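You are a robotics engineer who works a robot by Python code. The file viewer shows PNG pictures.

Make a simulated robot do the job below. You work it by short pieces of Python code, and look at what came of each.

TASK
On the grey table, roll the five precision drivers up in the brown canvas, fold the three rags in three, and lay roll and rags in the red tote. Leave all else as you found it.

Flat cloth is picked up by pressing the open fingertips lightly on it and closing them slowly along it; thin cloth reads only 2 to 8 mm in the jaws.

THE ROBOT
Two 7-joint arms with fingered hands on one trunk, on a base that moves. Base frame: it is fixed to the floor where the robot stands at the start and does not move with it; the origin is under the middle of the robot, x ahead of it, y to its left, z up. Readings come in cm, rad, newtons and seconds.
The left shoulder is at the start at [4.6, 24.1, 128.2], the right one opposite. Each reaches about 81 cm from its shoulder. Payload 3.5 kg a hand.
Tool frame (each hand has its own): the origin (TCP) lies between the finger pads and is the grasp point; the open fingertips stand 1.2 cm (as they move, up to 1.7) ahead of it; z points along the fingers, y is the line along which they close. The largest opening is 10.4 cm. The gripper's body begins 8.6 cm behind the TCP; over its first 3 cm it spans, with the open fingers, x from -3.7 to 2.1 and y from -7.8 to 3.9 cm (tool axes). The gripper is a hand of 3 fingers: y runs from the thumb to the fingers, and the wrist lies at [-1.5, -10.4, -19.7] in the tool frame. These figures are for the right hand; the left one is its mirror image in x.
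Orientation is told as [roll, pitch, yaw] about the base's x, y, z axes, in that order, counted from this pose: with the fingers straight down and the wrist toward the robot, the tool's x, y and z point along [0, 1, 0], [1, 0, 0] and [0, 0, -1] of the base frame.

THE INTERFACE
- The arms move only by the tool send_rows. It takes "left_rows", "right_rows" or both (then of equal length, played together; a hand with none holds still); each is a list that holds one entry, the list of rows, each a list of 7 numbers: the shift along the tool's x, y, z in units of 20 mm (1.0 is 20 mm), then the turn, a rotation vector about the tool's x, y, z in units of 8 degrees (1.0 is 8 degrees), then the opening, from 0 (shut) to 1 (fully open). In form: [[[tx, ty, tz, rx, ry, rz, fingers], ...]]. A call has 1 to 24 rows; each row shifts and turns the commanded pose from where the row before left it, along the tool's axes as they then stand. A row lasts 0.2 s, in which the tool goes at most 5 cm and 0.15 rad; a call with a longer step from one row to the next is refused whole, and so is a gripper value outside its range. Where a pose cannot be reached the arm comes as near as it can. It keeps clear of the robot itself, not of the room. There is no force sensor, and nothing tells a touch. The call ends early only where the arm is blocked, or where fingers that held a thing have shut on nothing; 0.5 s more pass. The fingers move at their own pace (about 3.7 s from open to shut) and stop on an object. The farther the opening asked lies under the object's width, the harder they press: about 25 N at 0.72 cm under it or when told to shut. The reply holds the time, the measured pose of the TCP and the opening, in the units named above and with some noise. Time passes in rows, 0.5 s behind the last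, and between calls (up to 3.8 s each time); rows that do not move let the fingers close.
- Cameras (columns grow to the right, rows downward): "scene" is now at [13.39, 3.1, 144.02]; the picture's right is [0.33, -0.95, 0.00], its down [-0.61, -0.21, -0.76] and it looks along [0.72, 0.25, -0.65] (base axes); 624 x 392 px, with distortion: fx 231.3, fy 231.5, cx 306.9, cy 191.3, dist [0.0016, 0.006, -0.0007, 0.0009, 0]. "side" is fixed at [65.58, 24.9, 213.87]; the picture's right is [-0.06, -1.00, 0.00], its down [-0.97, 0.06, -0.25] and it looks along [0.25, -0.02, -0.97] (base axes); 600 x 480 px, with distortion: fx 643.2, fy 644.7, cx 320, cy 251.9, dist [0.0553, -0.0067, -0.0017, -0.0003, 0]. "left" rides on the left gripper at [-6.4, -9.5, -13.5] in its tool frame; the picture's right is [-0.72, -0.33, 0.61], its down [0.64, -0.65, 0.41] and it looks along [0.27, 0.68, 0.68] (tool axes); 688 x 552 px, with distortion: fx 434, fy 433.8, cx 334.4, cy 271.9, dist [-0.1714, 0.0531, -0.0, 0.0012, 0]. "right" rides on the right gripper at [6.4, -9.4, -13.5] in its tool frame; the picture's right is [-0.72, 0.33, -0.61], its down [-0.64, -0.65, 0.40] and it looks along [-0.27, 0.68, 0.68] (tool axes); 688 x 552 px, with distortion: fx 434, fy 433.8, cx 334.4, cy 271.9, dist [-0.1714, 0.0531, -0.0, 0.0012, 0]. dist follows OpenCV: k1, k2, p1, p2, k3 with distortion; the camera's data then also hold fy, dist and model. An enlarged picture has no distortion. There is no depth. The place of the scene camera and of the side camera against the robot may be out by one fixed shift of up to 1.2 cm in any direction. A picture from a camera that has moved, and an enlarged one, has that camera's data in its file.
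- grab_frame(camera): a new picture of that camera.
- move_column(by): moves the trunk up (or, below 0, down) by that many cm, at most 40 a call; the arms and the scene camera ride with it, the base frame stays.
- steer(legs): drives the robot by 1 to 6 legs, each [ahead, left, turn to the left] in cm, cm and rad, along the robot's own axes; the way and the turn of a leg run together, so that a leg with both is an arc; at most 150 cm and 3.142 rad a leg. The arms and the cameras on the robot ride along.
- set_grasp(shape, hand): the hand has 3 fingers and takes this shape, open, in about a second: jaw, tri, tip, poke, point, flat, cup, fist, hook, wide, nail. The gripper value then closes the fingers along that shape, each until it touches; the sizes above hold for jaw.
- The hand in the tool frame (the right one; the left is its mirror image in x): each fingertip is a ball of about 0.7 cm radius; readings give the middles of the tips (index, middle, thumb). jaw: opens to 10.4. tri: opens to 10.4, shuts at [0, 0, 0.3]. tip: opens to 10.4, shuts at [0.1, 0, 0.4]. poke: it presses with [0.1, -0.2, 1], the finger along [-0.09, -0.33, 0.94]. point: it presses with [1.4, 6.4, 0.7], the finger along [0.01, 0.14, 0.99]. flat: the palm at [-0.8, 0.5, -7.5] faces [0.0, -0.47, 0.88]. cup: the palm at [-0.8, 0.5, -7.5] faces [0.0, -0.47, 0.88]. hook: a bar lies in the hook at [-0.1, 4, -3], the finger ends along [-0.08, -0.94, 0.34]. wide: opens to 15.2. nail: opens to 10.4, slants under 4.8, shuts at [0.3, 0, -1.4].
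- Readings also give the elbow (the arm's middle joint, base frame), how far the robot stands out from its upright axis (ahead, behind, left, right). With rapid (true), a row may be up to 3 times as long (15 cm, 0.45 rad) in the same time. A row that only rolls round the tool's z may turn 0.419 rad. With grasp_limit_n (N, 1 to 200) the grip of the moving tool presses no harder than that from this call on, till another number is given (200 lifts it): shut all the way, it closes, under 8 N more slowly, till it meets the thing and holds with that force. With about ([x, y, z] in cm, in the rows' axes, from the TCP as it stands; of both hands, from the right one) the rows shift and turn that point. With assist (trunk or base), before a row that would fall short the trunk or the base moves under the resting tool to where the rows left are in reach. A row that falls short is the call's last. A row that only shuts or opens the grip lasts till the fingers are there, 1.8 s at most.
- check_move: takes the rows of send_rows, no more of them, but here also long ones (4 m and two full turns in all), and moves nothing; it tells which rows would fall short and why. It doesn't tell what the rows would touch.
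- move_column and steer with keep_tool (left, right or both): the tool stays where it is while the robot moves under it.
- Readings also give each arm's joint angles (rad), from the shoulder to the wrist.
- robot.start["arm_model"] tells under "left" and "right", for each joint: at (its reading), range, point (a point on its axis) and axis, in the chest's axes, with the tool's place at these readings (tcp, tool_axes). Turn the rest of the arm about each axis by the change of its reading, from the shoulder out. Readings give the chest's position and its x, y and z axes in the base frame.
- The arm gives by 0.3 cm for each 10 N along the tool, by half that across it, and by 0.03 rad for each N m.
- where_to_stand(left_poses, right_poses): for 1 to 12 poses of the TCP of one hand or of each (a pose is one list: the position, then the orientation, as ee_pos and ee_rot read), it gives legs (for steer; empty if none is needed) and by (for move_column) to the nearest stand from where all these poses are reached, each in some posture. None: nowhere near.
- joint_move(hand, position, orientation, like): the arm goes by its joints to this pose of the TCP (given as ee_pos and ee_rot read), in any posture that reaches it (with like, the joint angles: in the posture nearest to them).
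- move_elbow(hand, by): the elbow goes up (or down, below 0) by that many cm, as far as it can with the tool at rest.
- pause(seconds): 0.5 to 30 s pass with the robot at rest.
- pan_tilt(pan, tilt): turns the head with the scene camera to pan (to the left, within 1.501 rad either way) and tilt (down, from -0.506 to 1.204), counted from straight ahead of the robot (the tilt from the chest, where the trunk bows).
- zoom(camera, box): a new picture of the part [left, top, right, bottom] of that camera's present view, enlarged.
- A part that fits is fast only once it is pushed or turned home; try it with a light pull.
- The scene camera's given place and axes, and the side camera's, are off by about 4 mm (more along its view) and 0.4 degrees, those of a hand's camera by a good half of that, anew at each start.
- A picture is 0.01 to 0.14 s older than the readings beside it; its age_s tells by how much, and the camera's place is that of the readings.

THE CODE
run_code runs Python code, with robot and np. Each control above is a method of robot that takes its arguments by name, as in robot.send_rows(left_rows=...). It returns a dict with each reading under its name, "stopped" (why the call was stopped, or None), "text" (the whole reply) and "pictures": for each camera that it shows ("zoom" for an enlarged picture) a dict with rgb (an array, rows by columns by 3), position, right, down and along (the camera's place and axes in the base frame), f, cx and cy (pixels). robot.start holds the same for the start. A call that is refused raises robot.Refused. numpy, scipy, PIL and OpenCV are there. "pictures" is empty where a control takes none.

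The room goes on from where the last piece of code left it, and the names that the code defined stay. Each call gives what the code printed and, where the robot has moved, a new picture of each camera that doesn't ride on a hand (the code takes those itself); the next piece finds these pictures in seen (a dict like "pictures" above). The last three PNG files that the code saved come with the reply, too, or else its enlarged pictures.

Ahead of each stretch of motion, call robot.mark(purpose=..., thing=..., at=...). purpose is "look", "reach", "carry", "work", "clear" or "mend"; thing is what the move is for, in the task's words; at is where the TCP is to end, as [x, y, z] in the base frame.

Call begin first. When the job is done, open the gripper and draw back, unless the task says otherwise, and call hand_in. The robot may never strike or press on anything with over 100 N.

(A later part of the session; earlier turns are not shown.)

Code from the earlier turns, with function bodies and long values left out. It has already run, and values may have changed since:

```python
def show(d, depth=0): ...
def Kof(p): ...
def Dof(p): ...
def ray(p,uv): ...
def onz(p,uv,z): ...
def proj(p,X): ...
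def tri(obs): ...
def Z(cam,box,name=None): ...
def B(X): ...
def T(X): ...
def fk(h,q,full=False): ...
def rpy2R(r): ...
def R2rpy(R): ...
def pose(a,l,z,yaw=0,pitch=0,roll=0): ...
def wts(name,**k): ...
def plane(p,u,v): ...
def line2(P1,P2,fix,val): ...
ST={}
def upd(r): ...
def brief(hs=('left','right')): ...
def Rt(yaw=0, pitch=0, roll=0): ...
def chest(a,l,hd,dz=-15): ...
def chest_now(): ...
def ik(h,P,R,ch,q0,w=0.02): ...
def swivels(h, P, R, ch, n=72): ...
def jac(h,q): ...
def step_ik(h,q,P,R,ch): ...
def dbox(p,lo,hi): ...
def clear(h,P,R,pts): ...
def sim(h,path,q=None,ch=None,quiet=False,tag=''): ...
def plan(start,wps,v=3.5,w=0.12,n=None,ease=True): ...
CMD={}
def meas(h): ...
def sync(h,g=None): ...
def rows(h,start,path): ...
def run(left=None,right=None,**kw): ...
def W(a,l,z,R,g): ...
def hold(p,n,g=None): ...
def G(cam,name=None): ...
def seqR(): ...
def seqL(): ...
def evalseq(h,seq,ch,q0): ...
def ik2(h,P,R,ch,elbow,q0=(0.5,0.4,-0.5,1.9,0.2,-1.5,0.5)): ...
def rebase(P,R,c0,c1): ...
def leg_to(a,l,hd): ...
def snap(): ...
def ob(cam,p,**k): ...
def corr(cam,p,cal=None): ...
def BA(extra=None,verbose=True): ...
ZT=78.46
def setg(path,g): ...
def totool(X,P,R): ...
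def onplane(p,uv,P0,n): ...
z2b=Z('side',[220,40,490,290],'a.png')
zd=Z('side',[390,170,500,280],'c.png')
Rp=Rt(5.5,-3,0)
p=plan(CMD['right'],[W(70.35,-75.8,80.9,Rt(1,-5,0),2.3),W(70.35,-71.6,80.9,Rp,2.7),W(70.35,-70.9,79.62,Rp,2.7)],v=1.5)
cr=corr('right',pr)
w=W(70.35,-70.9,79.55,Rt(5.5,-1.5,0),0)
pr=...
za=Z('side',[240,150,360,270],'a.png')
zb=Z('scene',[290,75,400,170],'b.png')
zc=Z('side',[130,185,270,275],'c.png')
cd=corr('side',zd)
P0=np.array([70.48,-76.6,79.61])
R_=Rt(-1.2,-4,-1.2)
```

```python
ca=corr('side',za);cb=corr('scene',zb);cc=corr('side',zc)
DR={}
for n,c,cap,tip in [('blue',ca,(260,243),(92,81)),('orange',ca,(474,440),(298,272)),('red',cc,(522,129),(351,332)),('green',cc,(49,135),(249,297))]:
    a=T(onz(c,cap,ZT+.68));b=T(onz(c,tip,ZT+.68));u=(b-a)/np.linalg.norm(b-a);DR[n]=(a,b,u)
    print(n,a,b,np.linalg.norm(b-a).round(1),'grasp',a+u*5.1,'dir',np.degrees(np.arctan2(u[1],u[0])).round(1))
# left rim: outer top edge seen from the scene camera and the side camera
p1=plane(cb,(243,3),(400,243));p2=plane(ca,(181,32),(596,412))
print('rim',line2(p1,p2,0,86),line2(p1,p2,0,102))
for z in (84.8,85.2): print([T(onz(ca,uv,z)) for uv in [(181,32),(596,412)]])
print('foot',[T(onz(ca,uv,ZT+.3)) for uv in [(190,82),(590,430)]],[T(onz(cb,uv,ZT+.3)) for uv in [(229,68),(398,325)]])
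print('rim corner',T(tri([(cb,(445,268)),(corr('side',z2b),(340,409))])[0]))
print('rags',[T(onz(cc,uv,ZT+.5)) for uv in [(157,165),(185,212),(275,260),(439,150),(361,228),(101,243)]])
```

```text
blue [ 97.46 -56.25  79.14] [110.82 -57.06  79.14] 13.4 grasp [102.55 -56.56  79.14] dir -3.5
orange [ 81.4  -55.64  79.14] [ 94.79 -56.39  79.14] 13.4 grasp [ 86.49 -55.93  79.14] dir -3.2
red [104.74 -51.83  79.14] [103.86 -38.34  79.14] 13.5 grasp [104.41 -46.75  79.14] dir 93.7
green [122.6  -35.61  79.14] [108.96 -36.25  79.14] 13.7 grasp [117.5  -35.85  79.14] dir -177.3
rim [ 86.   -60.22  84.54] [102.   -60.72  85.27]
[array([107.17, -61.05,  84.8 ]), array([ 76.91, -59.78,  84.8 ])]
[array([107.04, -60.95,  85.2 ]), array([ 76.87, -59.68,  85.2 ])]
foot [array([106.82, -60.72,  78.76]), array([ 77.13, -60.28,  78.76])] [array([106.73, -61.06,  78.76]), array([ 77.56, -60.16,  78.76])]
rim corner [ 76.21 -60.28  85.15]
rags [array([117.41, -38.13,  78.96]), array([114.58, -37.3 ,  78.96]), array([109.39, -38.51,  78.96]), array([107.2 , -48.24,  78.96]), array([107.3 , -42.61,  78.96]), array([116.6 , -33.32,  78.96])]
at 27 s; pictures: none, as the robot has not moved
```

```python
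print('purple cloth',[T(onz(corr('scene',seen['scene']),uv,81)) for uv in [(50,248),(52,205),(112,176),(140,186),(110,230)]])
for st in [(46,-29,-27),(47,-29,-22),(46,-31,-20)]:
    ch=chest(*st,-15);print(st)
    pre=W(73,-41,85,Rt(0,-5),0)
    q=sim('right',plan(CMD['right'],[W(70,-62,85,Rt(3,-5),0),pre]),quiet=True)[0]
    P1,R1=rebase(pre[0],pre[1],chest_now(),ch)
    seq=[(P1,R1,0),W(91,-40.6,79.7,Rt(),0),W(98,-44,84,Rt(),0),W(104.4,-46.7,79.6,Rt(4),0),W(97,-44,84,Rt(),0),W(87.8,-41,79.7,Rt(),0),W(84,-66,93,Rt(0,-15),0)]
    o,O,els=evalseq('right',seq,ch,q);print(' R',P1,o,O,els.round(0).tolist())
    P1,R1=rebase(*meas('left'),chest_now(),ch)
    seq=[(P1,R1,0),W(87,-50,86,Rt(-90,-16),0),W(86.5,-55.8,79.8,Rt(-93,-16),0),W(89.4,-41,81.5,Rt(0,-16),0),W(102.5,-56.4,79.8,Rt(-93,-16),0),W(90,-41,81.5,Rt(0,-16),0),W(118,-35.8,79.7,Rt(-87,0,8),0),W(89,-41,82,Rt(0,0,8),0)]
    o,O,els=evalseq('left',seq,ch,ST['left_joint angles']);print(' L',P1,o,O,els.round(0).tolist())
```

```text
purple cloth [array([77.06, 10.47, 81.  ]), array([87.87, 11.91, 81.  ]), array([91.83,  0.53, 81.  ]), array([86.41, -5.54, 81.  ]), array([76.99,  0.13, 81.  ])]
(46, -29, -27)
 R [ 88.75 -49.69  84.99] [0.0, 0.0, 0.0, 0.0, 0.0, 0.0] {'wall': 5.0, 'back': 24.6, 'table': 6.1, 'tote': 5.8} [[57.0, -62.0, 87.0], [60.0, -57.0, 88.0], [65.0, -57.0, 92.0], [68.0, -57.0, 95.0], [64.0, -58.0, 92.0], [58.0, -58.0, 87.0], [49.0, -74.0, 90.0]]
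 L [104.08 -21.09  93.74] [0.0, 0.0, 0.0, 0.0, 0.0, 0.0, 0.0] {'wall': 33.4, 'back': 4.8, 'table': -1.6, 'tote': 11.9} [[84.0, 2.0, 94.0], [82.0, -11.0, 88.0], [81.0, -15.0, 87.0], [62.0, -19.0, 84.0], [87.0, -20.0, 94.0], [63.0, -18.0, 83.0], [91.0, -13.0, 98.0], [68.0, -23.0, 85.0]]
(47, -29, -22)
 R [ 91.39 -45.88  84.99] [0.0, 0.0, 0.0, 0.0, 0.0, 0.0] {'wall': 3.7, 'back': 24.6, 'table': 4.4, 'tote': 3.4} [[61.0, -61.0, 87.0], [61.0, -58.0, 87.0], [66.0, -58.0, 91.0], [69.0, -59.0, 93.0], [66.0, -59.0, 90.0], [59.0, -59.0, 86.0], [49.0, -75.0, 91.0]]
 L [104.17 -16.06  93.74] [0.0, 0.0, 0.0, 0.0, 0.0, 0.0, 0.0] {'wall': 33.4, 'back': 4.8, 'table': -1.4, 'tote': 11.9} [[83.0, 5.0, 94.0], [82.0, -11.0, 88.0], [80.0, -15.0, 88.0], [62.0, -18.0, 84.0], [86.0, -20.0, 95.0], [63.0, -18.0, 84.0], [91.0, -14.0, 99.0], [68.0, -22.0, 85.0]]
(46, -31, -20)
 R [ 90.96 -46.32  84.99] [0.0, 0.0, 0.0, 0.0, 0.0, 0.0] {'wall': 2.5, 'back': 24.6, 'table': 4.3, 'tote': 3.3} [[61.0, -63.0, 87.0], [62.0, -58.0, 87.0], [67.0, -59.0, 91.0], [69.0, -59.0, 93.0], [66.0, -59.0, 90.0], [60.0, -59.0, 86.0], [50.0, -76.0, 90.0]]
 L [102.68 -16.07  93.74] [0.0, 0.0, 0.0, 0.0, 0.0, 0.0, 0.0] {'wall': 33.4, 'back': 4.8, 'table': -1.2, 'tote': 11.9} [[80.0, 5.0, 94.0], [80.0, -12.0, 88.0], [79.0, -16.0, 88.0], [61.0, -19.0, 84.0], [85.0, -21.0, 95.0], [62.0, -19.0, 84.0], [90.0, -16.0, 101.0], [68.0, -22.0, 85.0]]
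at 27 s; pictures: none, as the robot has not moved
```

```python
def colsim(h,P,R,q,st,dz0,dz1,ride=True):
    for dz in np.linspace(dz0,dz1,6)[1:]:
        q,e,pts=step_ik(h,q,P+[0,0,(dz-dz0)*ride],R,chest(*st,dz))
    return q,P+[0,0,(dz1-dz0)*ride]
st0=(28.69,-24.11,-21.7)
for dz,st in [(-8,(48,-30,-24)),(-9,(48,-30,-22)),(-9,(47.5,-29,-26))]:
    ch=chest(*st,dz);c0=chest(*st0,dz);print(st,dz)
    q,P=colsim('right',*meas('right'),np.array(ST['right_joint angles']),st0,-15,dz)
    pre=W(72,-42,86,Rt(2,-5),0)
    q=sim('right',plan((P,meas('right')[1],0),[pre]),q,c0,quiet=True)[0]
    P1,R1=rebase(pre[0],pre[1],c0,ch)
    seq=[(P1,R1,0),W(91,-40.6,79.7,Rt(),0),W(98,-44,84,Rt(),0),W(104.4,-46.7,79.6,Rt(4),0),W(97,-44,84,Rt(),0),W(87.8,-41,79.7,Rt(),0),W(76,-66,93,Rt(0,-15),0)]
    o,O,els=evalseq('right',seq,ch,q);print(' R',P1,o,O,els.round(0).tolist())
    q,P=colsim('left',*meas('left'),np.array(ST['left_joint angles']),st0,-15,dz)
    P1,R1=rebase(P,meas('left')[1],c0,ch)
    seq=[(P1,R1,0),W(87,-50,86,Rt(-90,-16),0),W(86.5,-55.8,79.8,Rt(-93,-16),0),W(89.4,-41,81.5,Rt(0,-16),0),W(102.5,-56.4,79.8,Rt(-93,-16),0),W(90,-41,81.5,Rt(0,-16),0),W(118,-35.8,79.7,Rt(-87,0,15),0),W(89,-41,82,Rt(0,0,15),0)]
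    o,O,els=evalseq('left',seq,ch,q);print(' L',P1,o,O,els.round(0).tolist())
    print([swivels('left',s[0],s[1],ch)[2].round(1) for s in seq],swivels('right',np.array([104.4,-46.7,79.6]),Rt(4),ch)[2])
```

```text
(48, -30, -24) -8
 R [ 90.56 -49.61  86.  ] [0.0, 0.0, 0.0, 0.0, 0.0, 0.9] {'wall': 4.0, 'back': 24.6, 'table': 11.3, 'tote': 9.5} [[56.0, -62.0, 93.0], [57.0, -56.0, 93.0], [63.0, -56.0, 96.0], [67.0, -56.0, 100.0], [62.0, -57.0, 96.0], [55.0, -57.0, 92.0], [36.0, -75.0, 99.0]]
 L [105.46 -19.32 100.75] [0.0, 0.0, 0.0, 0.0, 0.0, 0.0, 0.0] {'wall': 31.9, 'back': 6.9, 'table': 5.5, 'tote': 10.1} [[84.0, 3.0, 102.0], [79.0, -10.0, 94.0], [78.0, -15.0, 94.0], [55.0, -20.0, 93.0], [85.0, -22.0, 101.0], [56.0, -19.0, 92.0], [89.0, -13.0, 103.0], [68.0, -20.0, 92.0]]
[np.float64(32.5), np.float64(38.4), np.float64(45.4), np.float64(37.7), np.float64(56.1), np.float64(37.8), np.float64(55.8), np.float64(41.2)] 53.94727275559657
(48, -30, -22) -9
 R [ 91.22 -48.12  86.  ] [0.0, 0.0, 0.0, 0.0, 0.0, 2.1] {'wall': 7.8, 'back': 24.6, 'table': 9.9, 'tote': 8.1} [[57.0, -62.0, 92.0], [58.0, -56.0, 91.0], [64.0, -57.0, 95.0], [67.0, -57.0, 98.0], [63.0, -57.0, 94.0], [55.0, -57.0, 90.0], [40.0, -67.0, 92.0]]
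 L [105.06 -17.33  99.75] [0.0, 0.0, 0.0, 0.0, 0.0, 0.0, 0.0] {'wall': 31.9, 'back': 6.9, 'table': 4.6, 'tote': 10.1} [[83.0, 4.0, 101.0], [79.0, -10.0, 93.0], [78.0, -15.0, 93.0], [55.0, -20.0, 92.0], [85.0, -22.0, 101.0], [56.0, -20.0, 91.0], [89.0, -13.0, 102.0], [68.0, -21.0, 91.0]]
[np.float64(32.2), np.float64(38.5), np.float64(45.4), np.float64(37.5), np.float64(56.2), np.float64(37.7), np.float64(55.9), np.float64(41.2)] 52.54777063614159
(47.5, -29, -26) -9
 R [ 89.35 -50.09  86.  ] [0.0, 0.0, 0.0, 0.0, 0.0, 0.5] {'wall': 4.2, 'back': 24.6, 'table': 11.0, 'tote': 9.6} [[55.0, -62.0, 92.0], [57.0, -55.0, 92.0], [63.0, -56.0, 96.0], [67.0, -56.0, 100.0], [62.0, -56.0, 95.0], [54.0, -56.0, 91.0], [36.0, -75.0, 98.0]]
 L [105.3  -20.34  99.75] [0.0, 0.0, 0.0, 0.0, 0.0, 0.0, 0.0] {'wall': 31.9, 'back': 6.9, 'table': 4.5, 'tote': 10.1} [[85.0, 3.0, 101.0], [80.0, -10.0, 93.0], [79.0, -14.0, 93.0], [55.0, -19.0, 92.0], [86.0, -21.0, 100.0], [57.0, -19.0, 91.0], [89.0, -12.0, 101.0], [69.0, -21.0, 91.0]]
[np.float64(32.2), np.float64(37.8), np.float64(44.9), np.float64(37.2), np.float64(55.5), np.float64(37.4), np.float64(55.1), np.float64(40.8)] 54.492615217177175
at 27 s; pictures: none, as the robot has not moved
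```

```python
robot.mark(purpose='carry',thing='purple precision driver',at=B([91,-40.6,79.8]).tolist())
r=upd(robot.move_column(by=6));brief();sync('left');sync('right',0)
p=plan(CMD['right'],[W(73,-35,86,Rt(2,-3),0)]);q,e,o,_=sim('right',p)
if e<.3:
    r=run(right=p)
    r=upd(robot.steer(legs=[leg_to(47.5,-29.5,-24)]));print(r['text']);brief();sync('left');sync('right',0)
    pr=G('right','a.png')
```

```text
left T [ 85.72 -11.14  99.62] rpy [  0.1   0.3 -21.8] w 10.36 elbow [ 63.  12. 103.] q [0.614, 0.874, -0.131, 2.155, 0.824, -1.703, 0.52] tips [[-0.63, 5.79, 0.31], [1.08, 5.82, 0.46], [-0.03, -5.91, 0.23]]
right T [ 70.28 -70.73  88.36] rpy [-0.1 -2.9  5.1] w 0.81 elbow [ 32. -72. 100.] q [0.648, 0.7, -0.372, 1.719, 0.887, -1.229, -0.065] tips [[0.58, 0.87, 0.49], [-1.14, 0.9, 0.26], [-0.01, -1.26, 0.14]]
t 28.0 base [ 28.69 -24.11] -21.7 chest [ 33.33 -26.19 119.39] bow 7.9 out [61.0, 24.0, 55.0, 50.0] stopped None
 right 12 rows err 0.00 lim 0.40(j2) {'wall': 7.5, 'back': 56.8, 'table': 18.6, 'tote': 16.1} q [ 0.64 -0.   -0.94  1.83  0.03 -1.53  0.59] el [ 42. -53.  93.]
right at [ 73.05 -35.01  86.21] err [ 0.05 -0.01  0.21] rot [ 0.1 -0.1  0.1] w 0.41
clock: 32.8
left_ee_pos: [87.84, 60.88, 99.73]
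left_ee_rot: [0.002, 0.004, 0.363]
left_grip_width: 10.36
left_shape: jaw
left_fingertips: [[-0.63, 5.79, 0.31], [1.08, 5.82, 0.46], [-0.03, -5.91, 0.23]]
left_joint angles: [0.614, 0.873, -0.131, 2.154, 0.824, -1.703, 0.518]
left_elbow: [55.4, 63.0, 103.0]
right_ee_pos: [94.69, 34.76, 86.21]
right_ee_rot: [0.003, -0.054, 0.78]
right_grip_width: 0.41
right_shape: jaw
right_fingertips: [[0.58, 0.87, 0.49], [-1.18, 0.77, 0.43], [-0.01, -1.08, 0.3]]
right_joint angles: [0.679, 0.026, -0.972, 1.827, 0.073, -1.524, 0.641]
right_elbow: [85.0, 0.1, 94.1]
trunk travel left (down, up): [-28.8, 46.6]
robot x, y, heading: [55.07, 12.52, 0.361]
stands out: [56.0, 24.0, 55.0, 31.0]
chest position: [59.37, 14.35, 119.44]
chest axes: [[0.9264, 0.3508, -0.137], [-0.3542, 0.9352, 0.0001], [0.1282, 0.0485, 0.9906]]
head pan, tilt: [0.0, 1.0]
left T [105.16 -19.06  99.73] rpy [  0.1   0.2 -24.2] w 10.36 elbow [ 84.   5. 103.] q [0.614, 0.873, -0.131, 2.154, 0.824, -1.703, 0.518] tips [[-0.63, 5.79, 0.31], [1.08, 5.82, 0.46], [-0.03, -5.91, 0.23]]
right T [ 91.53 -42.38  86.21] rpy [ 0.2 -3.1 -0.3] w 0.41 elbow [ 60. -60.  94.] q [0.679, 0.026, -0.972, 1.827, 0.073, -1.524, 0.641] tips [[0.58, 0.87, 0.49], [-1.18, 0.77, 0.43], [-0.01, -1.08, 0.3]]
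t 32.8 base [ 47.79 -30.09] -24.3 chest [ 52.13 -31.83 119.44] bow 7.9 out [56.0, 24.0, 55.0, 31.0] stopped None
at 33 s; pictures: scene, side, a.png
```

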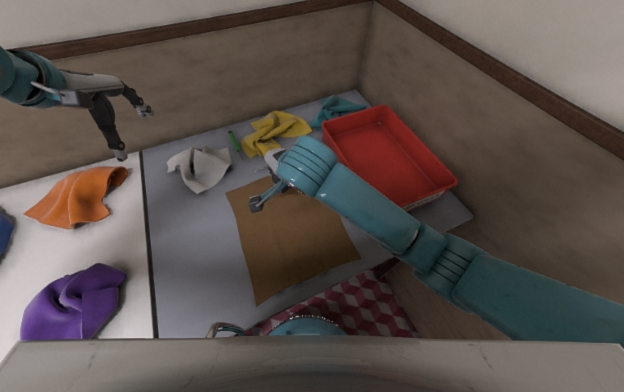

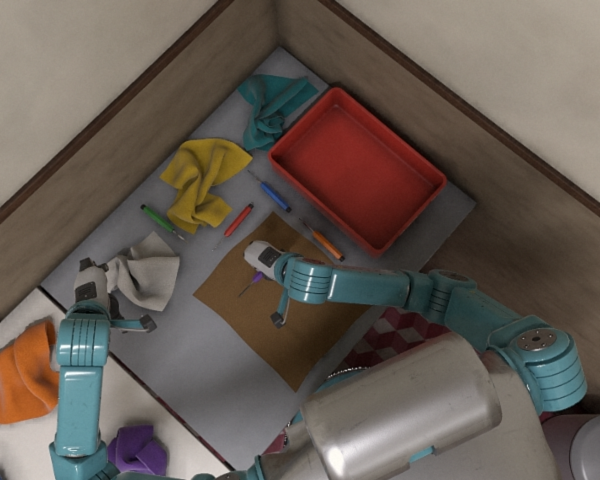

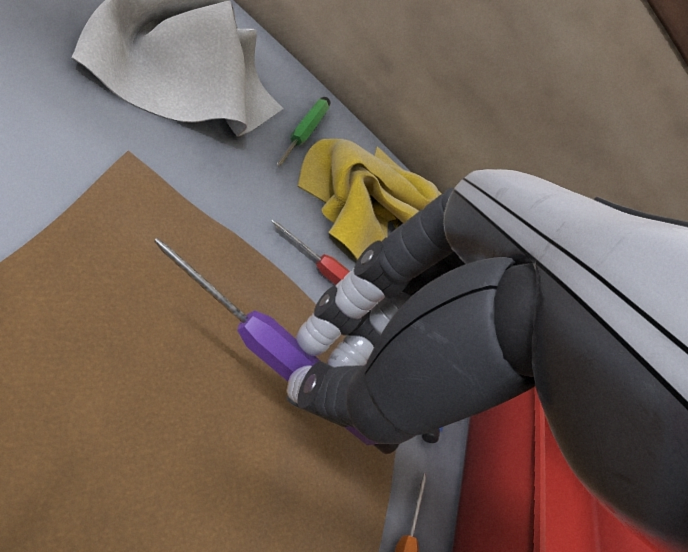

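```python
zd=Z('side',[210,220,310,320],'a.png');zr=Z('right',[140,220,460,480],'b.png')
```

```text
at 33 s; pictures: a.png, b.png
```

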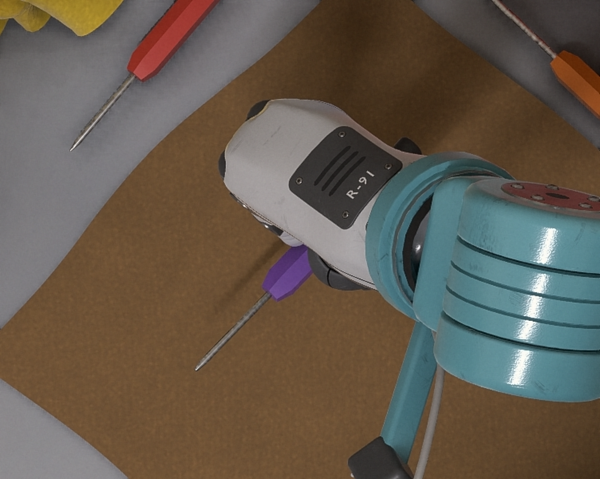

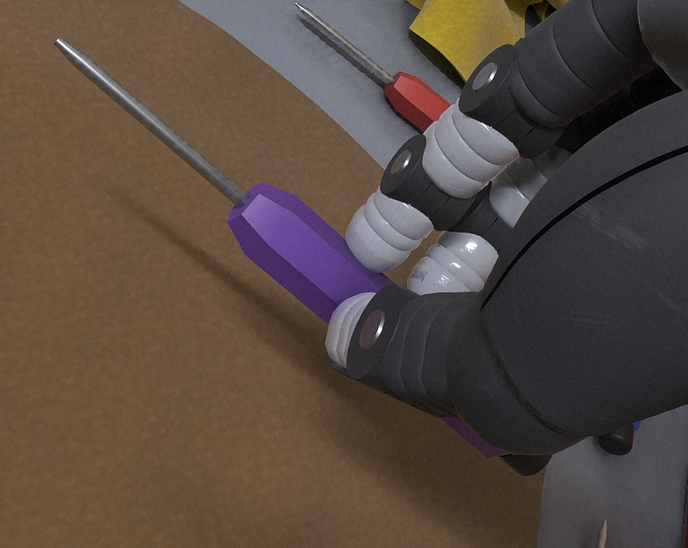

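```python
P,R=meas('right');cr=corr('right',zr);cd=corr('side',zd)
for n,a,b in [('tip',(195,371),(56,41)),('neck',(269,294),(245,203))]:
    X,e=tri([(cd,a),(cr,b)]);print(n,T(X),totool(X,P,R),e)
ob('right',zr,rt=(296,4));ob('right',pr,cBL=(128,151),gt=(278,166),wA=(283,109),ot=(423,473));ob('side',zd,rt=(71,150))
zt,XF=BA()
```

```text
tip [ 91.29 -34.47  86.13] [ 7.91 -0.29  0.09] [0.06, 0.06]
neck [ 91.22 -38.94  85.93] [ 3.43 -0.35  0.27] [0.06, 0.06]
zt 78.3697987555527 +- 0.1885736743150924 rms 0.4446818793411384
{'side': array([ 0.01,  0.  , -0.16,  0.1 , -0.12, -0.  ]), 'scene': array([-0.17,  0.36,  0.63,  0.14, -0.01, -0.31]), 'left': array([-0.22, -0.03, -0.02,  0.02, -0.1 ,  0.07]), 'right': array([-0.05, -0.13,  0.03,  0.05,  0.18,  0.09]), 'w': array([-0.75,  0.09, -0.38])}
L1 [ 75.49 -63.01  83.82] | L2 [ 75.42 -62.97  80.42] | L3 [ 74.89 -79.03  80.42] | L4 [ 74.71 -78.65  84.08] | bt [110.76 -57.16  79.07] | cBL [100.61 -28.83  78.55] | cBR [100.38 -53.95  78.62] | cFL [ 70.56 -28.24  78.58] | cFR [ 70.26 -53.21  78.56] | gt [108.96 -36.34  79.01] | ot [ 94.81 -56.38  79.06] | pn [ 71.56 -74.2   78.91] | pt [ 71.45 -69.69  79.03] | rt [103.91 -38.47  79.04] | wA [116.8  -33.42  78.49] | wB [107.84 -32.87  80.71] | wC [114.01 -15.25  78.52] | yA [111.96 -59.94  79.42] | yB [124.6  -43.01  78.51] | yC [109.66 -38.65  78.44] | yD [107.26 -48.3   78.69] | []
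at 33 s; pictures: none, as the robot has not moved
```

```python
ZT=78.4
w=W(91.3,-40.85,79.85,Rt(0,-1),0)
p=plan(CMD['right'],[W(91.3,-40.9,82,Rt(0,-1),0),w],v=1.8)
r=run(right=p);brief(['right'])
robot.mark(purpose='clear',thing='purple precision driver',at=B([92,-41,83]).tolist())
r=run(right=hold(w,1,2.3))
robot.mark(purpose='reach',thing='red precision driver',at=B([104.45,-46.9,79.5]).tolist())
p=plan(CMD['right'],[W(91.5,-41,82.3,Rt(0,-1),2.3),W(98,-44,84,Rt(2,-1),2.3),W(104.3,-46.9,82.3,Rt(3.7,-1),2.3),W(104.4,-46.9,79.5,Rt(3.7,-1),2.3)],v=2.4)
sim('right',p);r=run(right=p);brief(['right'])
zr=Z('right',[140,220,480,480],'a.png');zd=Z('side',[190,190,330,320],'b.png')
```

```text
right at [ 91.35 -40.81  79.99] err [0.05 0.04 0.14] rot [ 0.1 -0.1  0.1] w 0.41
right T [ 91.35 -40.81  79.99] rpy [ 0.1 -1.1  0.1] w 0.41 elbow [ 59. -59.  93.] q [0.613, 0.009, -1.023, 1.672, 0.019, -1.37, 0.663] tips [[0.61, 0.7, 0.5], [-1.14, 0.78, 0.4], [-0.01, -1.08, 0.3]]
t 34.4 base [ 47.85 -30.1 ] -24.3 chest [ 52.14 -31.83 119.45] bow 7.9 out [56.0, 24.0, 55.0, 30.0] stopped None
right at [ 91.31 -40.85  79.84] err [ 0.01  0.   -0.01] rot [ 0.1 -0.1  0.1] w 2.18
 right 10 rows err 0.01 lim 0.26(j2) {'wall': 19.4, 'back': 24.9, 'table': 11.0, 'tote': 9.3} q [ 0.93 -0.14 -0.87  0.98  0.29 -1.    0.36] el [ 67. -58. 100.]
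right at [104.45 -46.9   79.5 ] err [ 0.05 -0.    0.  ] rot [-0.1  0.2 -0. ] w 2.18
right T [104.45 -46.9   79.5 ] rpy [-0.1 -0.8  3.7] w 2.18 elbow [ 69. -61. 103.] q [1.119, -0.047, -1.267, 0.977, 0.548, -0.916, 0.607] tips [[0.54, 1.88, 0.38], [-1.05, 1.82, 0.38], [-0.03, -1.87, 0.36]]
t 38.1 base [ 47.85 -30.1 ] -24.3 chest [ 52.18 -31.85 119.4 ] bow 7.9 out [65.0, 24.0, 55.0, 30.0] stopped None
at 38 s; pictures: scene, side, a.png, b.png
```

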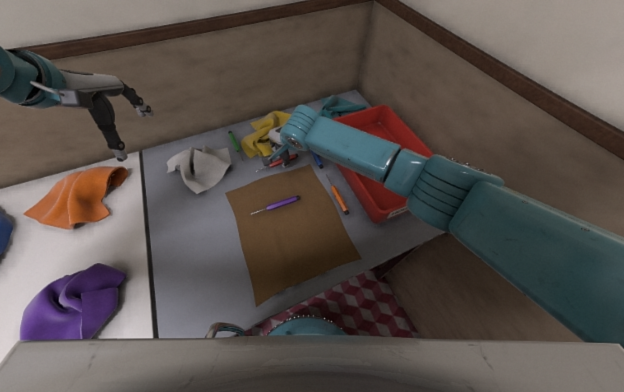

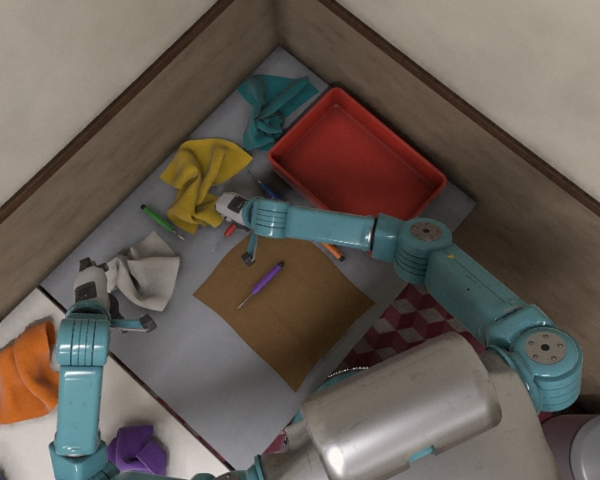

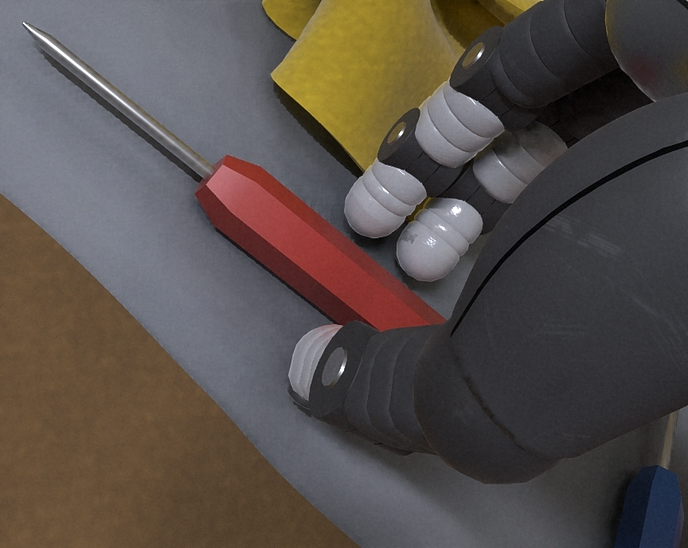

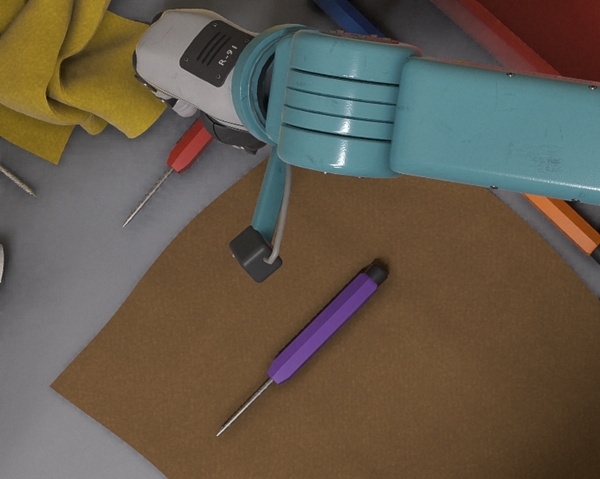

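```python
cd=corr('side',zd);print('purple',T(onz(cd,(382,265),ZT+.8)),T(onz(cd,(217,436),ZT+.8)))
cr=corr('right',zr);print('red',T(onz(cr,(24,23),ZT+.66)),T(onz(cr,(211,174),ZT+.66)))
w=W(104.4,-46.9,79.35,Rt(3.7,-1),0)
r=run(right=[w]+hold(w,5),grasp_limit_n=5);brief(['right'])
if 0.6<ST['right_grip_width']<1.8:
    robot.mark(purpose='carry',thing='red precision driver',at=B([87.8,-41.3,79.7]).tolist())
    p=plan(CMD['right'],[W(104.2,-46.8,82,Rt(3.7,-1),0),W(97,-44,84,Rt(2,-1),0),W(88.2,-41.4,83,Rt(0,-1),0)],v=2.4)
    r=run(right=p);brief(['right'])
    zr=Z('right',[140,220,480,480],'a.png');zd=Z('side',[210,230,330,340],'b.png')
```

```text
purple [ 90.98 -46.67  79.2 ] [ 91.29 -32.99  79.2 ]
red [103.89 -38.41  79.06] [104.14 -42.91  79.06]
right at [104.44 -46.91  79.4 ] err [ 0.04 -0.01  0.05] rot [-0.1  0.2  0.1] w 0.93
right T [104.44 -46.91  79.4 ] rpy [-0.1 -0.8  3.8] w 0.93 elbow [ 69. -61. 104.] q [1.134, -0.042, -1.3, 0.976, 0.567, -0.902, 0.627] tips [[0.58, 1.07, 0.42], [-1.08, 1.08, 0.38], [-0.03, -1.24, 0.29]]
t 39.6 base [ 47.85 -30.1 ] -24.3 chest [ 52.17 -31.83 119.39] bow 7.9 out [64.0, 24.0, 55.0, 30.0] stopped None
STOPPED stopped in row 6 (right hand): the held thing left the tool; the commanded pose is now the measured one
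clock: 41.0
left_ee_pos: [87.86, 60.9, 99.76]
left_ee_rot: [0.002, 0.004, 0.363]
left_grip_width: 10.36
left_shape: jaw
left_fingertips: [[-0.63, 5.79, 0.31], [1.08, 5.82, 0.46], [-0.03, -5.91, 0.23]]
left_joint angles: [0.614, 0.873, -0.131, 2.154, 0.824, -1.702, 0.518]
left_elbow: [55.5, 63.1, 103.0]
right_ee_pos: [100.36, 37.7, 83.96]
right_ee_rot: [-0.003, -0.023, 0.824]
right_grip_width: 0.0
right_shape: jaw
right_fingertips: [[0.64, 0.27, 0.42], [-1.09, 0.28, 0.43], [-0.01, -0.63, 0.26]]
right_joint angles: [1.14, 0.127, -1.377, 1.504, 0.48, -1.199, 0.927]
right_elbow: [94.3, 0.8, 103.3]
right joints allow a turn about the tool's z of: [1.396, -1.571]
trunk travel left (down, up): [-28.8, 46.6]
robot x, y, heading: [55.12, 12.55, 0.361]
stands out: [56.0, 24.0, 55.0, 31.0]
chest position: [59.38, 14.35, 119.44]
chest axes: [[0.9264, 0.3508, -0.1367], [-0.3542, 0.9352, 0.0001], [0.1278, 0.0483, 0.9906]]
head pan, tilt: [0.0, 1.0]
stopped in row 6 (right hand): the held thing left the tool; the commanded pose is now the measured one
right T [ 97.62 -44.31  83.96] rpy [-0.2 -1.3  2.2] w 0.0 elbow [ 67. -66. 103.] q [1.14, 0.127, -1.377, 1.504, 0.48, -1.199, 0.927] tips [[0.64, 0.27, 0.42], [-1.09, 0.28, 0.43], [-0.01, -0.63, 0.26]]
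t 41.0 base [ 47.85 -30.1 ] -24.3 chest [ 52.13 -31.84 119.44] bow 7.9 out [56.0, 24.0, 55.0, 31.0] stopped stopped in row 6 (right hand): the held thing left the tool; the commanded pose is now the measured one
at 41 s; pictures: scene, side, a.png, b.png
```

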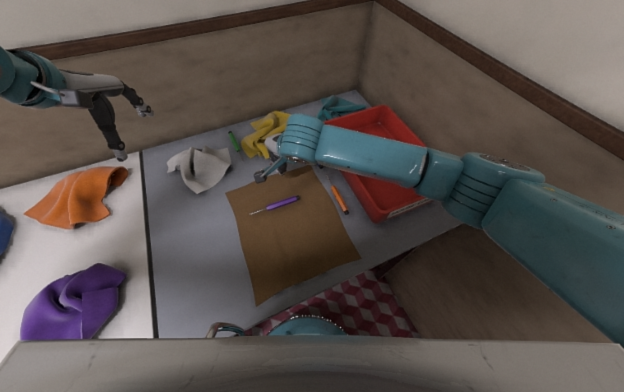

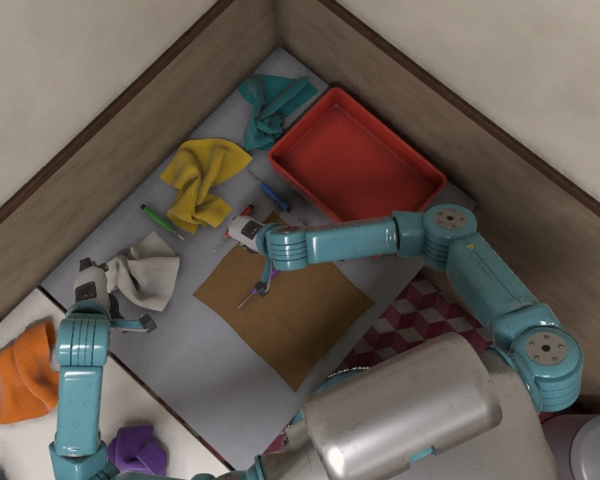

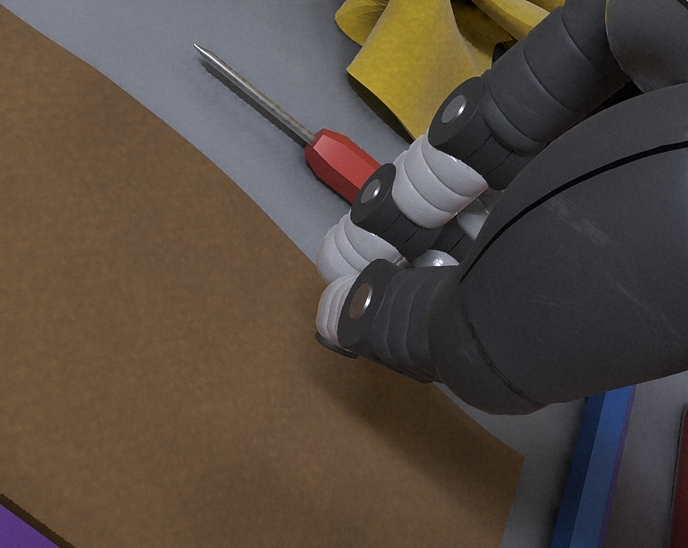

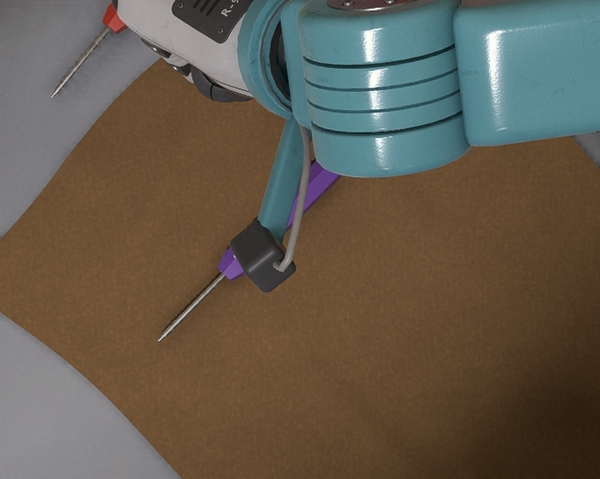

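```python
cd=corr('side',zd);cr=corr('right',zr)
for a,b in [((52,97),(194,44)),((109,31),(312,141))]:
    X,e=tri([(cd,a),(cr,b)]);print(T(X),e,T(onz(cd,a,ZT+.66)))
zd=Z('side',[195,185,275,265],'a.png')
```

```text
[103.68 -38.43  78.93] [0.0, 0.0] [103.64 -38.41  79.06]
[103.84 -42.81  79.06] [0.07, 0.07] [103.86 -42.74  79.06]
at 41 s; pictures: a.png
```

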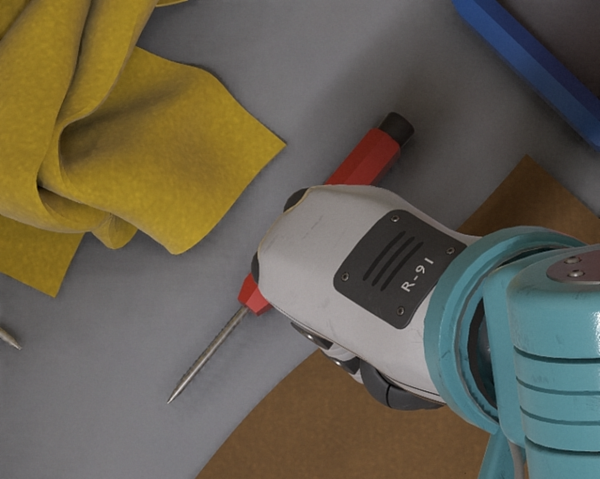

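```python
cd=corr('side',zd);a=T(onz(cd,(405,120),ZT+.66));b=T(onz(cd,(167,404),ZT+.66));u=(b-a)/np.linalg.norm(b-a);g=a+u*5.0;yaw=np.degrees(np.arctan2(u[1],u[0]))-90
print(a,b,g,yaw)
robot.mark(purpose='mend',thing='red precision driver',at=B([g[0],g[1],79.2]).tolist())
Rg=Rt(yaw,-.5)
p=setg(plan(CMD['right'],[W(g[0]-.3,g[1],82.3,Rg,2.4),W(g[0],g[1],79.15,Rg,2.4)],v=1.8),2.4)
r=run(right=p);brief(['right'])
zr=Z('right',[240,260,440,440],'a.png')
```

```text
[104.54 -51.86  79.06] [103.65 -38.33  79.06] [104.21 -46.87  79.06] 3.769431608202396
right at [104.27 -46.88  79.22] err [ 0.06 -0.01  0.07] rot [ 0.  -0.1 -0.2] w 2.33
right T [104.27 -46.88  79.22] rpy [ 0.  -0.6  3.6] w 2.33 elbow [ 70. -62. 104.] q [1.182, -0.031, -1.401, 0.976, 0.63, -0.873, 0.689] tips [[0.61, 1.89, 0.49], [-1.12, 1.82, 0.36], [0.02, -2.02, 0.29]]
t 43.0 base [ 47.85 -30.1 ] -24.3 chest [ 52.14 -31.83 119.41] bow 7.9 out [65.0, 24.0, 55.0, 30.0] stopped None
at 43 s; pictures: scene, side, a.png
```

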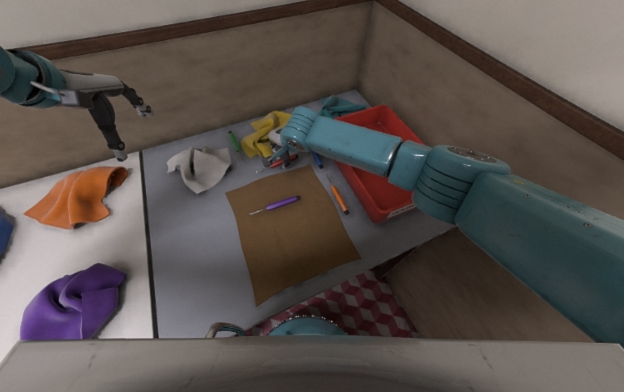

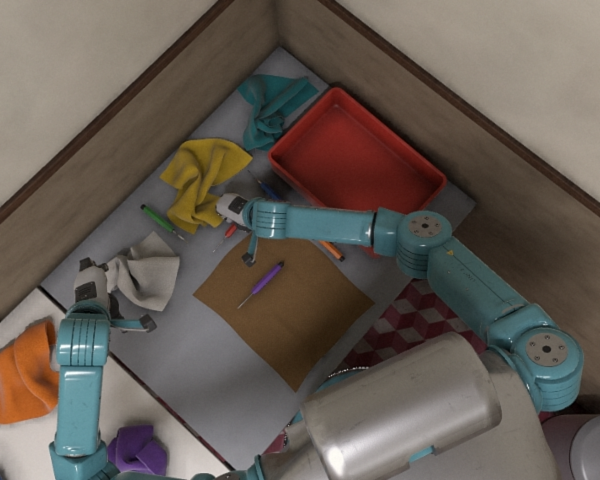

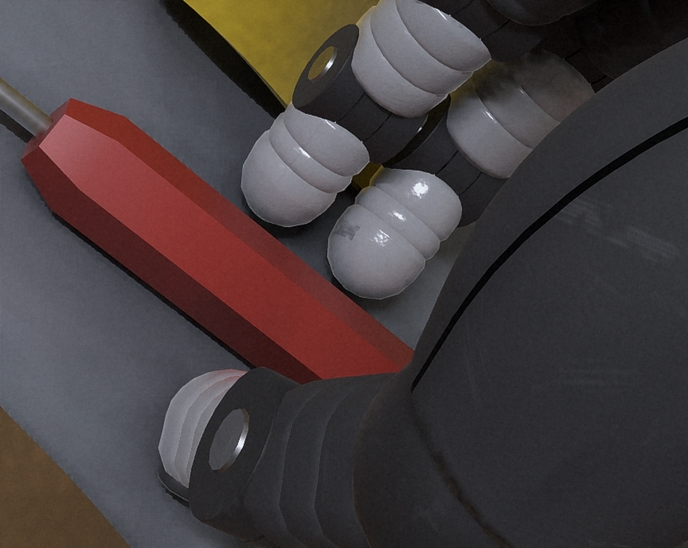

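```python
r=run(right=[W(g[0],g[1],78.9,Rg,2.4)]);brief(['right'])
zr=Z('right',[240,260,440,440],'a.png')
```

```text
right at [104.25 -46.83  79.21] err [0.04 0.04 0.31] rot [ 0.  -0.1 -0.2] w 2.37
right T [104.25 -46.83  79.21] rpy [ 0.  -0.6  3.6] w 2.37 elbow [ 70. -62. 105.] q [1.196, -0.03, -1.433, 0.972, 0.648, -0.86, 0.707] tips [[0.61, 1.89, 0.49], [-1.12, 1.82, 0.36], [-0.13, -2.0, 0.26]]
t 43.6 base [ 47.85 -30.1 ] -24.3 chest [ 52.11 -31.83 119.45] bow 7.8 out [64.0, 24.0, 55.0, 30.0] stopped None
at 44 s; pictures: scene, side, a.png
```

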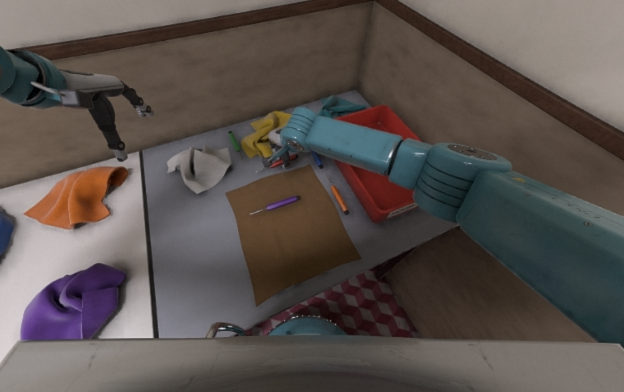

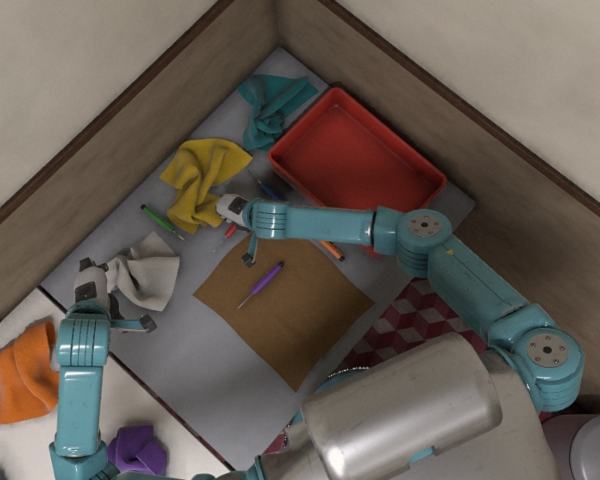

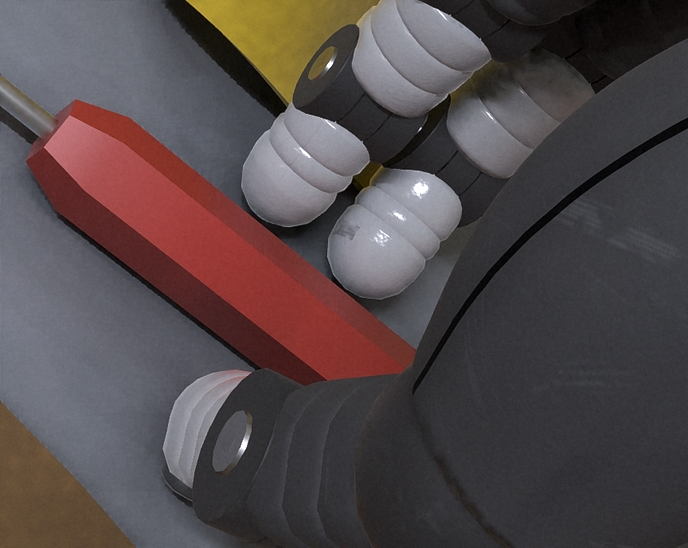

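```python
ZC=79.22;ZT=78.2
w=W(g[0],g[1],79.15,Rg,0)
r=run(right=[W(g[0],g[1],79.15,Rg,2.4)]+hold(w,5),grasp_limit_n=8);brief(['right'])
zr=Z('right',[240,260,440,440],'a.png')
robot.mark(purpose='carry',thing='red precision driver',at=B([87.8,-41.3,79.6]).tolist())
r=run(right=plan(CMD['right'],[W(g[0]-.3,g[1],82,Rg,0)],v=.9));brief(['right'])
zr=Z('right',[240,260,440,440],'b.png')
```

```text
right at [104.3  -46.85  79.28] err [0.09 0.02 0.13] rot [ 0.  -0.1 -0.2] w 0.85
right T [104.3  -46.85  79.28] rpy [ 0.  -0.6  3.6] w 0.85 elbow [ 70. -62. 105.] q [1.196, -0.03, -1.431, 0.974, 0.649, -0.86, 0.707] tips [[0.59, 1.07, 0.42], [-1.15, 1.09, 0.41], [0.08, -1.44, 0.3]]
t 45.7 base [ 47.85 -30.1 ] -24.3 chest [ 52.13 -31.83 119.44] bow 7.8 out [64.0, 24.0, 55.0, 30.0] stopped None
right at [103.96 -46.91  82.02] err [ 0.05 -0.04  0.02] rot [ 0.  -0.1 -0.2] w 0.81
right T [103.96 -46.91  82.02] rpy [ 0.  -0.6  3.6] w 0.81 elbow [ 70. -63. 106.] q [1.227, 0.01, -1.407, 1.086, 0.654, -0.946, 0.726] tips [[0.59, 1.07, 0.42], [-1.15, 1.09, 0.41], [0.08, -1.44, 0.3]]
t 47.0 base [ 47.85 -30.1 ] -24.3 chest [ 52.16 -31.84 119.44] bow 7.9 out [64.0, 24.0, 55.0, 30.0] stopped None
at 47 s; pictures: scene, side, a.png, b.png
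```

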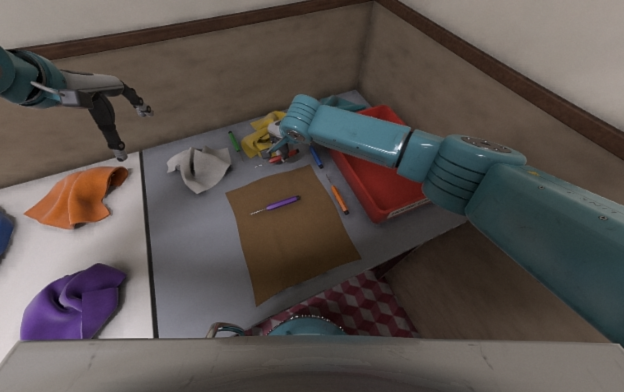

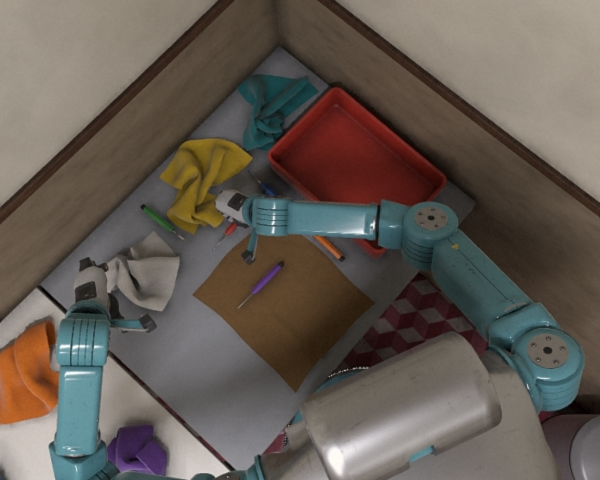

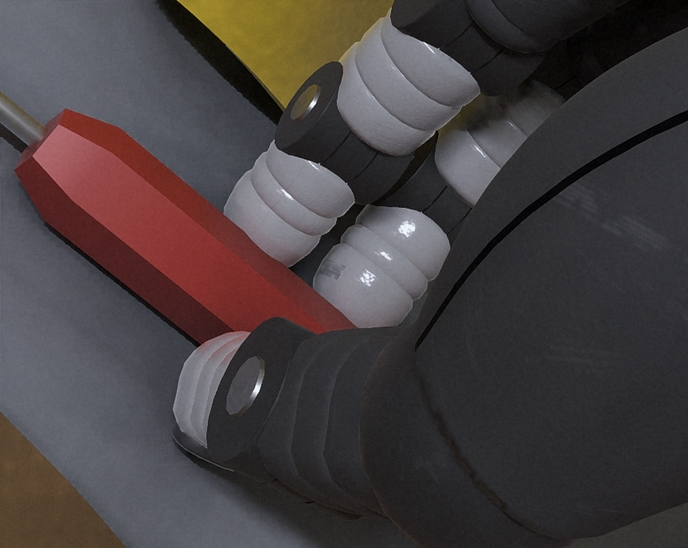

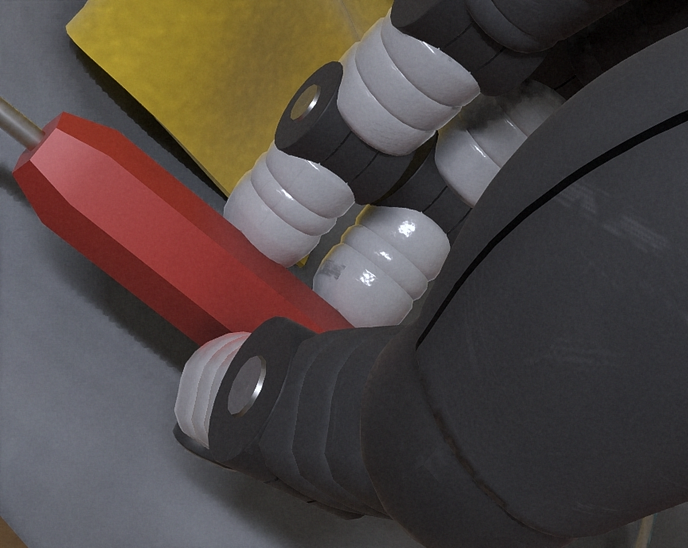

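```python
w=W(87.85,-41.35,79.45,Rt(0,-.5),0)
p1=plan(CMD['right'],[W(97,-44.5,83.3,Rt(2,-.5),0),W(88.3,-41.5,82,Rt(0,-.5),0),w],v=2.2)
q=sim('right',p1)[0]
for park in [W(88,-71,92,Rt(-20,-5),2.3),W(82,-70,91,Rt(-20,0),2.3),W(90,-73,92,Rt(-25,-10),2.3)]:
    p2=plan(w,[W(87.8,-41.4,83,Rt(0,-.5),2),W(87,-52,90,Rt(-10,-3),2),park]);sim('right',p2,q)
go=DR['orange'][0]+DR['orange'][2]*5.0
pl=plan(CMD['left'],[W(92,-35,92,Rt(-60,-8),2.2),W(go[0],go[1]+1.5,84,Rt(-93,-13),2.2),W(go[0],go[1]+.2,79.6,Rt(-93,-13),2.2)]);sim('left',pl)
```

```text
right 11 rows err 0.01 lim 0.44(j2) {'wall': 11.1, 'back': 26.1, 'table': 12.5, 'tote': 10.4} q [ 1.02  0.21 -1.55  1.8   0.28 -1.34  1.21] el [ 64. -67. 100.]
 right 12 rows err 0.01 lim 0.36(j4) {'wall': -3.4, 'back': 41.4, 'table': 14.1, 'tote': 11.2} q [ 1.17  0.9  -1.2   2.02  0.63 -1.25  1.05] el [ 52. -82. 109.]
 right 12 rows err 0.01 lim 0.31(j4) {'wall': -4.4, 'back': 41.4, 'table': 14.1, 'tote': 11.2} q [ 1.12  1.02 -1.2   2.19  0.69 -1.3   1.09] el [ 48. -83. 110.]
 right 13 rows err 0.00 lim 0.36(j4) {'wall': -3.0, 'back': 41.4, 'table': 14.1, 'tote': 11.2} q [ 1.15  0.88 -1.2   1.97  0.5  -1.23  1.13] el [ 52. -82. 109.]
 left 16 rows err 0.02 lim 0.11(j4) {'wall': 35.3, 'back': 23.8, 'table': 9.8, 'tote': 12.4} q [ 0.66  0.18 -0.9   1.56  0.81 -0.92 -0.38] el [ 80. -15.  94.]
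at 47 s; pictures: none, as the robot has not moved
```

```python
for park in [W(102,-72,95,Rt(0,-10),2.3),W(104,-73,96,Rt(-10,-25),2.3),W(100,-73,94,Rt(-20,0),2.3),W(98,-73,92,Rt(0,10),2.3),W(66,-50,86,Rt(0,0),2.3),W(72,-60,84,Rt(0,0),2.3),W(104,-72,95,Rt(-10,0),2.3)]:
    p2=plan(w,[W(87.8,-41.4,83,Rt(0,-.5),2),W(93,-52,90,Rt(-5,-3),2),park] if park[0][0]>90 else [W(87.8,-41.4,83,Rt(0,-.5),2),park]);sim('right',p2,q,tag=str(park[0]))
for mid in [W(95,-35,90,Rt(-60,-12),2.2),W(97,-32,90,Rt(-50,-15),2.2)]:
    pl=plan(CMD['left'],[mid,W(go[0],go[1]+1.5,84,Rt(-93,-13),2.2),W(go[0],go[1]+.2,79.6,Rt(-93,-13),2.2)]);sim('left',pl)
```

```text
[102. -72.  95.] right 13 rows err 0.01 lim 0.54(j6) {'wall': 0.3, 'back': 29.6, 'table': 14.2, 'tote': 11.3} q [ 1.35  0.6  -1.2   1.37  0.99 -0.88  0.36] el [ 61. -78. 111.]
[104. -73.  96.] right 14 rows err 0.01 lim 0.54(j6) {'wall': 0.2, 'back': 31.0, 'table': 14.1, 'tote': 11.2} q [ 1.25  0.63 -1.19  1.5   0.49 -0.76  0.83] el [ 59. -79. 109.]
[100. -73.  94.] right 13 rows err 0.01 lim 0.55(j6) {'wall': 1.5, 'back': 29.2, 'table': 14.2, 'tote': 11.3} q [ 1.37  0.53 -1.19  1.36  0.83 -1.2   0.73] el [ 63. -77. 111.]
[ 98. -73.  92.] right 13 rows err 0.01 lim 0.54(j6) {'wall': 1.3, 'back': 28.3, 'table': 14.1, 'tote': 11.2} q [ 1.41  0.51 -1.22  1.18  1.16 -1.19  0.2 ] el [ 63. -77. 112.]
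[ 66. -50.  86.] right 10 rows err 5.86 lim 0.03(j4) {'wall': 4.8, 'back': 41.4, 'table': 14.2, 'tote': 11.3} q [-0.07  0.17 -0.71  2.48 -0.22 -1.74  0.21] el [ 39. -56.  89.]
[ 72. -60.  84.] right 10 rows err 0.02 lim 0.03(j4) {'wall': -4.2, 'back': 41.4, 'table': 14.3, 'tote': 11.2} q [ 0.98  1.11 -1.52  2.48  0.31 -1.13  1.14] el [ 44. -83. 109.]
[104. -72.  95.] right 14 rows err 0.01 lim 0.54(j6) {'wall': 2.6, 'back': 25.3, 'table': 14.1, 'tote': 11.2} q [ 1.43  0.41 -1.19  1.1   0.97 -1.09  0.43] el [ 66. -75. 112.]
 left 16 rows err 0.01 lim 0.21(j4) {'wall': 35.3, 'back': 23.5, 'table': 9.7, 'tote': 12.4} q [ 0.65  0.18 -0.89  1.56  0.81 -0.93 -0.39] el [ 80. -15.  94.]
 left 16 rows err 0.02 lim 0.19(j4) {'wall': 35.3, 'back': 23.6, 'table': 10.0, 'tote': 12.4} q [ 0.67  0.19 -0.92  1.56  0.82 -0.91 -0.37] el [ 81. -14.  94.]
at 47 s; pictures: none, as the robot has not moved
```

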